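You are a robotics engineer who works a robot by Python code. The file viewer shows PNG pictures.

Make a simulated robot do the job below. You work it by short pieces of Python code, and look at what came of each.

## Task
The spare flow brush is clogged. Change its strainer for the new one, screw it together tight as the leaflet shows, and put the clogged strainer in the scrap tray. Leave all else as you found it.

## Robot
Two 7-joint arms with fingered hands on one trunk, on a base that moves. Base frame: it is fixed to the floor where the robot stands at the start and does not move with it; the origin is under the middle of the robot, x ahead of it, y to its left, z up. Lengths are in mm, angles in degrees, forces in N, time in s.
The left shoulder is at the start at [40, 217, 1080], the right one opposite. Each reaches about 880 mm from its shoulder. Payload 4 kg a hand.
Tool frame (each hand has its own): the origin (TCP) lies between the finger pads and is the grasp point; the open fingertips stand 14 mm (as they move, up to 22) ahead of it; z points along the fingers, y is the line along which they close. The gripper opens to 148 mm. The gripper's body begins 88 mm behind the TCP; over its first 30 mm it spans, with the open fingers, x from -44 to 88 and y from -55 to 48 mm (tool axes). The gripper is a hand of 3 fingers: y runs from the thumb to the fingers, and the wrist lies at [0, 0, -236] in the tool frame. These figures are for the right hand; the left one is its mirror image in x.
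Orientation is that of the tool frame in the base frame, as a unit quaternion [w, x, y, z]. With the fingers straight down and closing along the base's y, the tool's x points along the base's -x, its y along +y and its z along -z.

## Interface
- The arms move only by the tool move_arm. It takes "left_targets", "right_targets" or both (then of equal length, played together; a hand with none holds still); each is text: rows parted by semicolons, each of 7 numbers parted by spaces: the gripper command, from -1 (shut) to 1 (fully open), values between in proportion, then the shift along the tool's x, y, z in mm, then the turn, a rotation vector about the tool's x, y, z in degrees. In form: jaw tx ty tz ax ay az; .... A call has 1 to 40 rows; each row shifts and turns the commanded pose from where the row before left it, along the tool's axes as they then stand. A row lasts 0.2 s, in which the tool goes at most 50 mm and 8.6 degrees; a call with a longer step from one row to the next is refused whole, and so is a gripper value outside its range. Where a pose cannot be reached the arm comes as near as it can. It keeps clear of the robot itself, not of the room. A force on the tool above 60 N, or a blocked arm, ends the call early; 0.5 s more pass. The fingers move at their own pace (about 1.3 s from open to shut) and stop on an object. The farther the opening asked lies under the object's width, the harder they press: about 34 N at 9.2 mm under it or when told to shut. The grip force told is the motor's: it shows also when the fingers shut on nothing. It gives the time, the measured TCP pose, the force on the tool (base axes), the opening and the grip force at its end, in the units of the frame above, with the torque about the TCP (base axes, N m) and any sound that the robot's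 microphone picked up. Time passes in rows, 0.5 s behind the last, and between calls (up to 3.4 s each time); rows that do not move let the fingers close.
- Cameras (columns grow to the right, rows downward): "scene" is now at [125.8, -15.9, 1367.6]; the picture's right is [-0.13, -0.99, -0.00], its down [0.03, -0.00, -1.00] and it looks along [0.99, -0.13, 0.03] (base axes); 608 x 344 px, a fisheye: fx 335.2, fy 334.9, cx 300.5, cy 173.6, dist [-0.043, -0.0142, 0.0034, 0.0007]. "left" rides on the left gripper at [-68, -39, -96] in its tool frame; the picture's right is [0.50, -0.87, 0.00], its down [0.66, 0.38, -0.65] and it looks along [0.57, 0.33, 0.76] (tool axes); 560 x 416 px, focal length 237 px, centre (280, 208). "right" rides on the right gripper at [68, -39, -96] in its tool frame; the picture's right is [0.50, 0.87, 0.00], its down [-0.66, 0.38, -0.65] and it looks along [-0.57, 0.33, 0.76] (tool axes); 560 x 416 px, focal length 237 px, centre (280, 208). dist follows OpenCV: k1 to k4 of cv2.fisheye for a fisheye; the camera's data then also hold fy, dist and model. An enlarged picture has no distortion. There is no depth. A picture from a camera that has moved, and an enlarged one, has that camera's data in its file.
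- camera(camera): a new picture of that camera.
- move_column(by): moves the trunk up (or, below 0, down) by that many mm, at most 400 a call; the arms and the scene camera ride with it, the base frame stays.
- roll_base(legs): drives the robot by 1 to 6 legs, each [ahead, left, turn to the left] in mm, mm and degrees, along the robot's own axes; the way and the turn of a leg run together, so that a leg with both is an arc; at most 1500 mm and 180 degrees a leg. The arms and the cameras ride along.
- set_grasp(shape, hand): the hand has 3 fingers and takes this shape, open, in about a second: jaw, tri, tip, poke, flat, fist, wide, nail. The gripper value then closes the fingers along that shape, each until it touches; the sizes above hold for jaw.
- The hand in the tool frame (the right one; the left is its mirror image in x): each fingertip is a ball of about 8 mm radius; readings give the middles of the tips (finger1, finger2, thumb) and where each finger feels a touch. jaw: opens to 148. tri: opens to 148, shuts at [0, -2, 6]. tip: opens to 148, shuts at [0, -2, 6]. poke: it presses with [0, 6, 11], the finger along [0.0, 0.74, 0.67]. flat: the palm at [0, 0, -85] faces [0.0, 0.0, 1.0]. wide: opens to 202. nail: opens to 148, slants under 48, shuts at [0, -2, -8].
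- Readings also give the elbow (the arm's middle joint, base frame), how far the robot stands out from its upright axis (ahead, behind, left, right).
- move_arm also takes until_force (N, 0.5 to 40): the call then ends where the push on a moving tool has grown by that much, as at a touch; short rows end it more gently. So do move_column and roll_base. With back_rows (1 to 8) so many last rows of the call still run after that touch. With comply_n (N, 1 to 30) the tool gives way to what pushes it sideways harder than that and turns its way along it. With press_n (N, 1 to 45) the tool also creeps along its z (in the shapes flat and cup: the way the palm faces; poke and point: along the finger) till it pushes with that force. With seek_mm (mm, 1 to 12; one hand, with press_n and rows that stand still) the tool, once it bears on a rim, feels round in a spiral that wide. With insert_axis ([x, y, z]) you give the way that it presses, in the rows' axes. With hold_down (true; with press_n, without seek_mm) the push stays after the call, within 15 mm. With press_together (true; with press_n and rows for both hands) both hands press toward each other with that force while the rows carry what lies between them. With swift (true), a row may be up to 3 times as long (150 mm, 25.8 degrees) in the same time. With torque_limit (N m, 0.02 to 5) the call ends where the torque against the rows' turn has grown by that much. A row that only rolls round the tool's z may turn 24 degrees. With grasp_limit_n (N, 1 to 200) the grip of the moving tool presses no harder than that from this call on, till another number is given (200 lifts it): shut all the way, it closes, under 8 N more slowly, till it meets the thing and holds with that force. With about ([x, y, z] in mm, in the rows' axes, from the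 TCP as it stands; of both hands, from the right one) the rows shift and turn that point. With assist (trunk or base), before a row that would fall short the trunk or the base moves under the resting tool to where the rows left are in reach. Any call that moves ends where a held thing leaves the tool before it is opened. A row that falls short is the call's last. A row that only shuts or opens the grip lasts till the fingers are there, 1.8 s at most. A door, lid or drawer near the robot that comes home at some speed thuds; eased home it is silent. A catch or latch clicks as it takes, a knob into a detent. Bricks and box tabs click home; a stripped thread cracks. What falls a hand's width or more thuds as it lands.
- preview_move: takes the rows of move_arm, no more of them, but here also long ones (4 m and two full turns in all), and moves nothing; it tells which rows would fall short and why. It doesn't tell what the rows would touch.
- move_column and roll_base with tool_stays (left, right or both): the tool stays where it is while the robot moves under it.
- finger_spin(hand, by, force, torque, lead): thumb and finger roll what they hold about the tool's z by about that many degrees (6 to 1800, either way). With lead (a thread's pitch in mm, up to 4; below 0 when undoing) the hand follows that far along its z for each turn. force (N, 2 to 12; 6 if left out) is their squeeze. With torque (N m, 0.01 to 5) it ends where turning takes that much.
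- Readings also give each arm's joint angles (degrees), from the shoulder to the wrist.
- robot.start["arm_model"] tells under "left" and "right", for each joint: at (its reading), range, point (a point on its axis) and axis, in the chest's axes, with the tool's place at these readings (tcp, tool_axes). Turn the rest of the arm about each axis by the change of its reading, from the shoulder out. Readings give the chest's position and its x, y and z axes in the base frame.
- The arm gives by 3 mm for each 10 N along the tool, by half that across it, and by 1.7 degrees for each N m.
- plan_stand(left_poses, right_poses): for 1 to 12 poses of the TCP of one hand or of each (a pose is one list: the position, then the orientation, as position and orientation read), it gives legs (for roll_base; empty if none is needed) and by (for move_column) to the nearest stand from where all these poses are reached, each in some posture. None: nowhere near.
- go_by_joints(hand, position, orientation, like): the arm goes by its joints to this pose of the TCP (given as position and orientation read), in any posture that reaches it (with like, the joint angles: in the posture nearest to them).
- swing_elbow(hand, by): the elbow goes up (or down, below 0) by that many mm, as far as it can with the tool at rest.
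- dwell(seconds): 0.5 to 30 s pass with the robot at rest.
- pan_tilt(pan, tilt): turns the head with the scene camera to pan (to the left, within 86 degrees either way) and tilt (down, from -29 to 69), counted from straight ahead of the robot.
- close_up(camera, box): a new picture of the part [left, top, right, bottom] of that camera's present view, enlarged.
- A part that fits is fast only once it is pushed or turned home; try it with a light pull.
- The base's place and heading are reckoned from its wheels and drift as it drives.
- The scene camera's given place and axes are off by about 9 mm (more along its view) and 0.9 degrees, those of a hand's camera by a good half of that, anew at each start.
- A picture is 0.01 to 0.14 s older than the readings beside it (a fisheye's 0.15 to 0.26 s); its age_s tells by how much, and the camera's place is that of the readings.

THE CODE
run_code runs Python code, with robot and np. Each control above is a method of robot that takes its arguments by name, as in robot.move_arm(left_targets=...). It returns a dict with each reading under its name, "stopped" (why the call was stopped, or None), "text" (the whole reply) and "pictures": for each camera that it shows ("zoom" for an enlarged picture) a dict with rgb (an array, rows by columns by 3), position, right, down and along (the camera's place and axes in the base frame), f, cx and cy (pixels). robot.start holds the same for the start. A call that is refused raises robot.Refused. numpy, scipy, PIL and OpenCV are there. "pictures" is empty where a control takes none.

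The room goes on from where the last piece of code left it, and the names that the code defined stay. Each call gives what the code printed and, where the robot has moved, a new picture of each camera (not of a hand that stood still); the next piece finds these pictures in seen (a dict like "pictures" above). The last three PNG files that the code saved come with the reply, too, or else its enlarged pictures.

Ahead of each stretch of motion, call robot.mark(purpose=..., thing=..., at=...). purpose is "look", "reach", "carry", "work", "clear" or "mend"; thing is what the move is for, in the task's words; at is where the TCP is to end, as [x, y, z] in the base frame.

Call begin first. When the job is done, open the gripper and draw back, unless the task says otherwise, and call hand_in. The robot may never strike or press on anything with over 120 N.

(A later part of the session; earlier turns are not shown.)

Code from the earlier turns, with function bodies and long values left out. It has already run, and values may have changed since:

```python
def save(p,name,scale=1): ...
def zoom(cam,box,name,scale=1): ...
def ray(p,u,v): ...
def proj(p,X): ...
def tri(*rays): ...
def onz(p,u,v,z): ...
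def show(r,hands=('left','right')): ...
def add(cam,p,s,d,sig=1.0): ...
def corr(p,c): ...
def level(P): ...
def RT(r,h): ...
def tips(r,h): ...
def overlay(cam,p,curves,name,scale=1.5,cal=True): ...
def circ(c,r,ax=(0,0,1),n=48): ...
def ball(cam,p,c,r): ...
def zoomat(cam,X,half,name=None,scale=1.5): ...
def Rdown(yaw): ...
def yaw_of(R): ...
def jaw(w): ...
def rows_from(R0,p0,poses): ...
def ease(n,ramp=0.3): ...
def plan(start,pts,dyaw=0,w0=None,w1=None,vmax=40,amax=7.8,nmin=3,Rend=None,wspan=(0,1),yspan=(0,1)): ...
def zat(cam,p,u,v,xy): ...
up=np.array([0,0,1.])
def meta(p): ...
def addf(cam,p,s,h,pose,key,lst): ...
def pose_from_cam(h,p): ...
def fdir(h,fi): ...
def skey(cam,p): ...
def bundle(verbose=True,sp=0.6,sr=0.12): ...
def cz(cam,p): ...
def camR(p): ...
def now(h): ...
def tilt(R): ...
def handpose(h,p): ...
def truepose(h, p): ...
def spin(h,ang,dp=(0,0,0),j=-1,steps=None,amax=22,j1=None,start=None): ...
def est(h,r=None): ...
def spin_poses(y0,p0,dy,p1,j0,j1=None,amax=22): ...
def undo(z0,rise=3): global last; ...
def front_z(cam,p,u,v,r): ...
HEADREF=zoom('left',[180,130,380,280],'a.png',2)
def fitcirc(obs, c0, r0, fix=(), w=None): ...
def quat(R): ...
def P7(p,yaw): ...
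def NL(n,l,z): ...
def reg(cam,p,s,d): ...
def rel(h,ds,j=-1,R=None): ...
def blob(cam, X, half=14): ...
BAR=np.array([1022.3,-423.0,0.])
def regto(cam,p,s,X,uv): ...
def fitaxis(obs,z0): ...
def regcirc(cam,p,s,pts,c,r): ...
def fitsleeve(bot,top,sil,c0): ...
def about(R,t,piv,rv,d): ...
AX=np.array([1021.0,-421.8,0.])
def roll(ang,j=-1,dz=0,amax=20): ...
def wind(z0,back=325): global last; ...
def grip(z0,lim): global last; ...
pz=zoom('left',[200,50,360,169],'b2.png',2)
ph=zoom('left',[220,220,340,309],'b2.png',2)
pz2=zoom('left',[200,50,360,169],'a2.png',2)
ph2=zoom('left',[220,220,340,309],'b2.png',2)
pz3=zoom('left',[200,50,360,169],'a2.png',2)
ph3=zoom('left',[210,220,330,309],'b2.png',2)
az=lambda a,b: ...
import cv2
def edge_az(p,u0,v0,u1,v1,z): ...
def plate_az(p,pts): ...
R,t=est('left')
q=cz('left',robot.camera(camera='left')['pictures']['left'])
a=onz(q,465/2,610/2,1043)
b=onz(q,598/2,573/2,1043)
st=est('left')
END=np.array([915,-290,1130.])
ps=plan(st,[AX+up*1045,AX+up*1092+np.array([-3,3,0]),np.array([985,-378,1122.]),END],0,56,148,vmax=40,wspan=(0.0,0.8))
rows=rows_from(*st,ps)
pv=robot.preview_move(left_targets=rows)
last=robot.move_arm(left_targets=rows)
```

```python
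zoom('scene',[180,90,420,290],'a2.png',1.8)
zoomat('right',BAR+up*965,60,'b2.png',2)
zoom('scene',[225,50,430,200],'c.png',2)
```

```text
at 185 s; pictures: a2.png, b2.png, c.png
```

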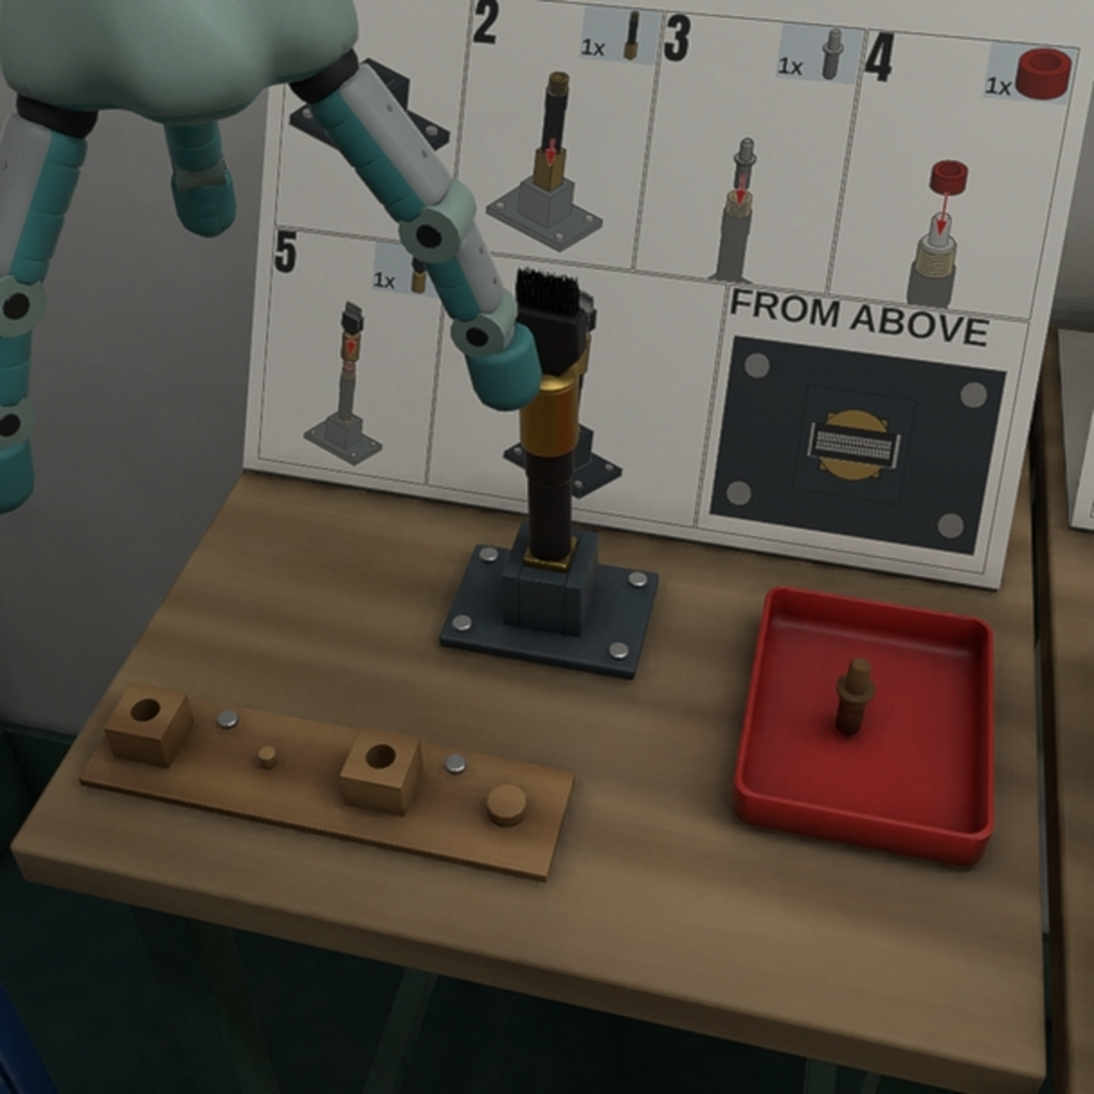

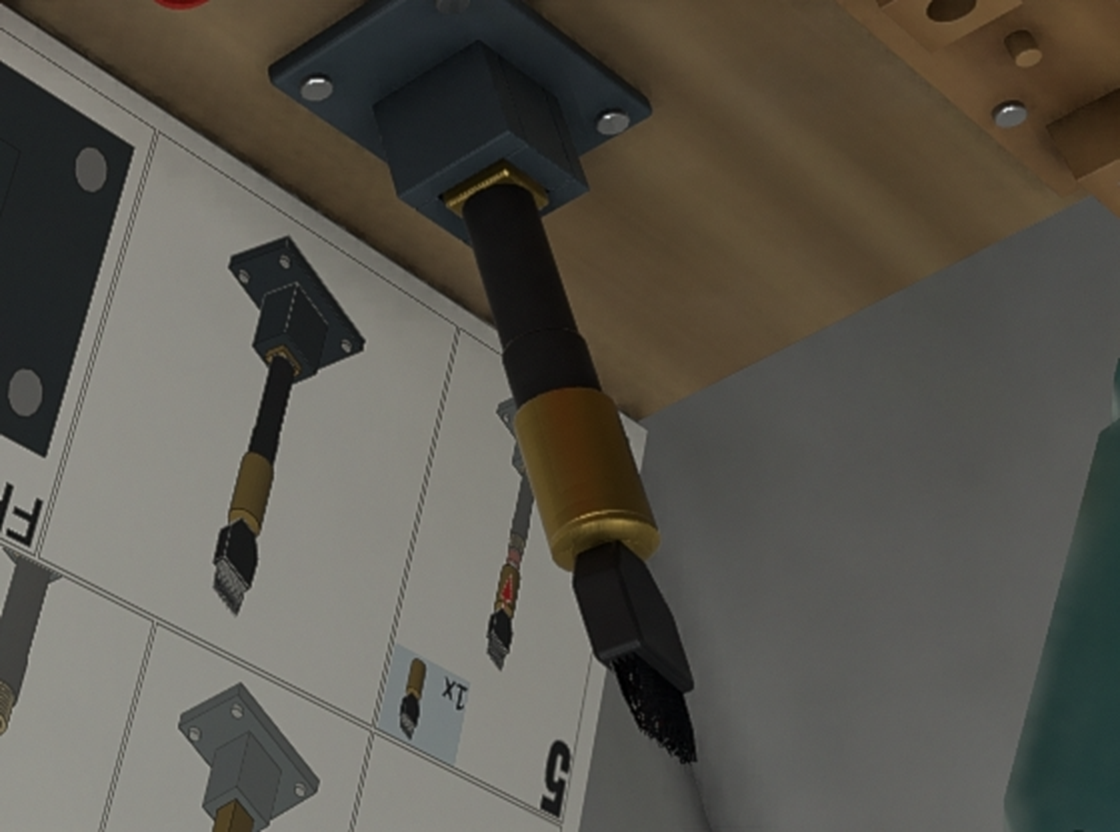

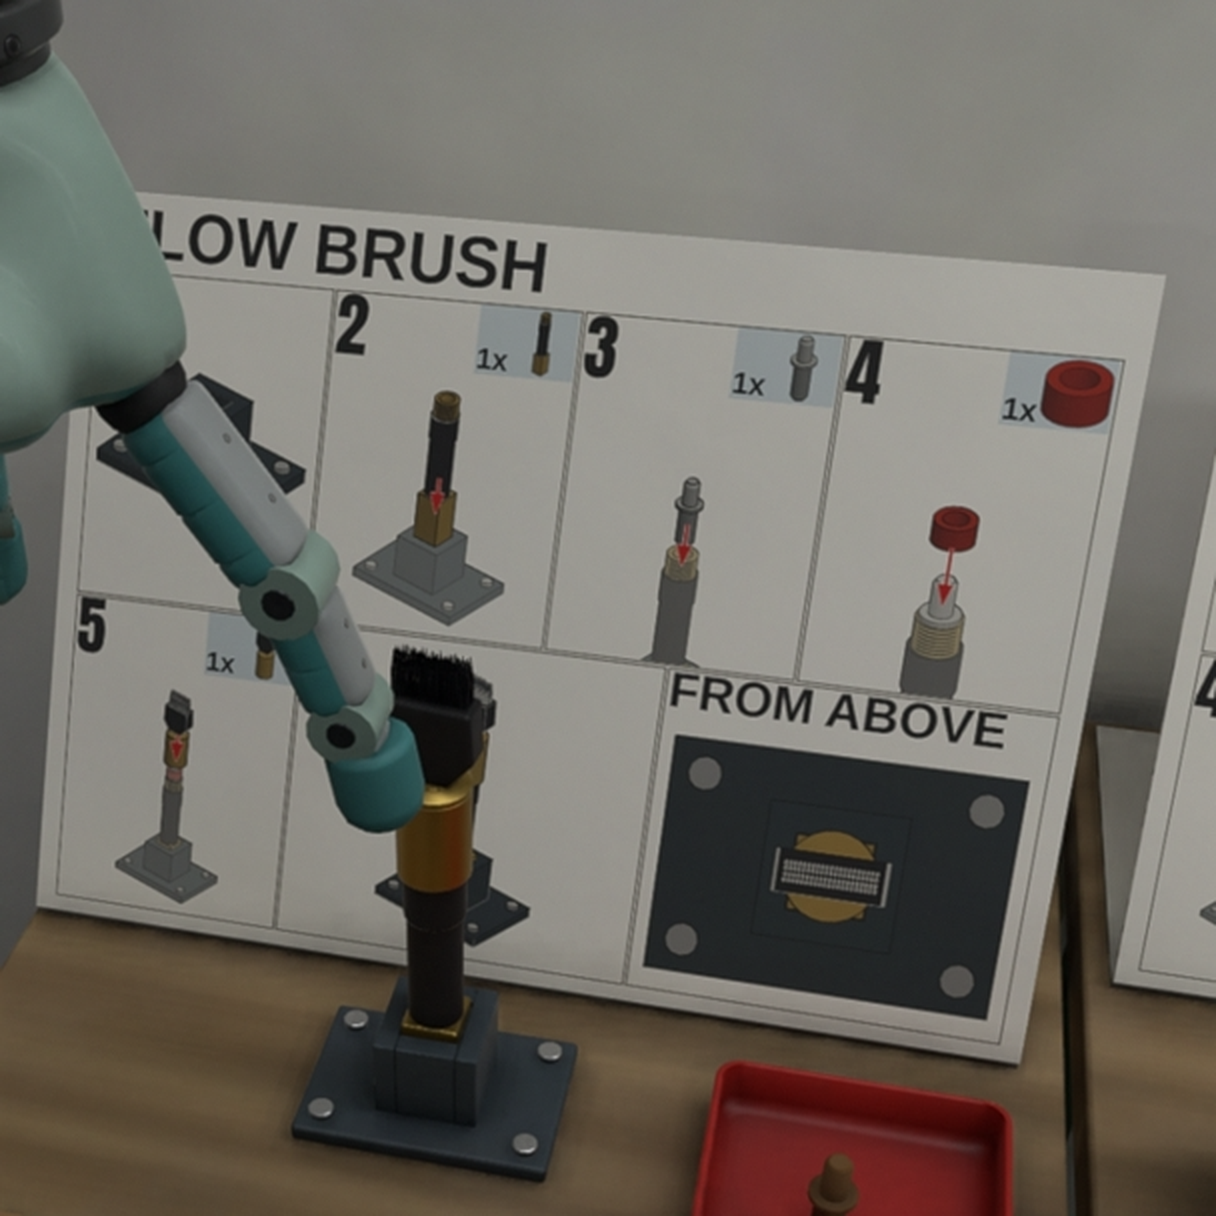

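Request:
hand_in()

```text
Handed in.
```

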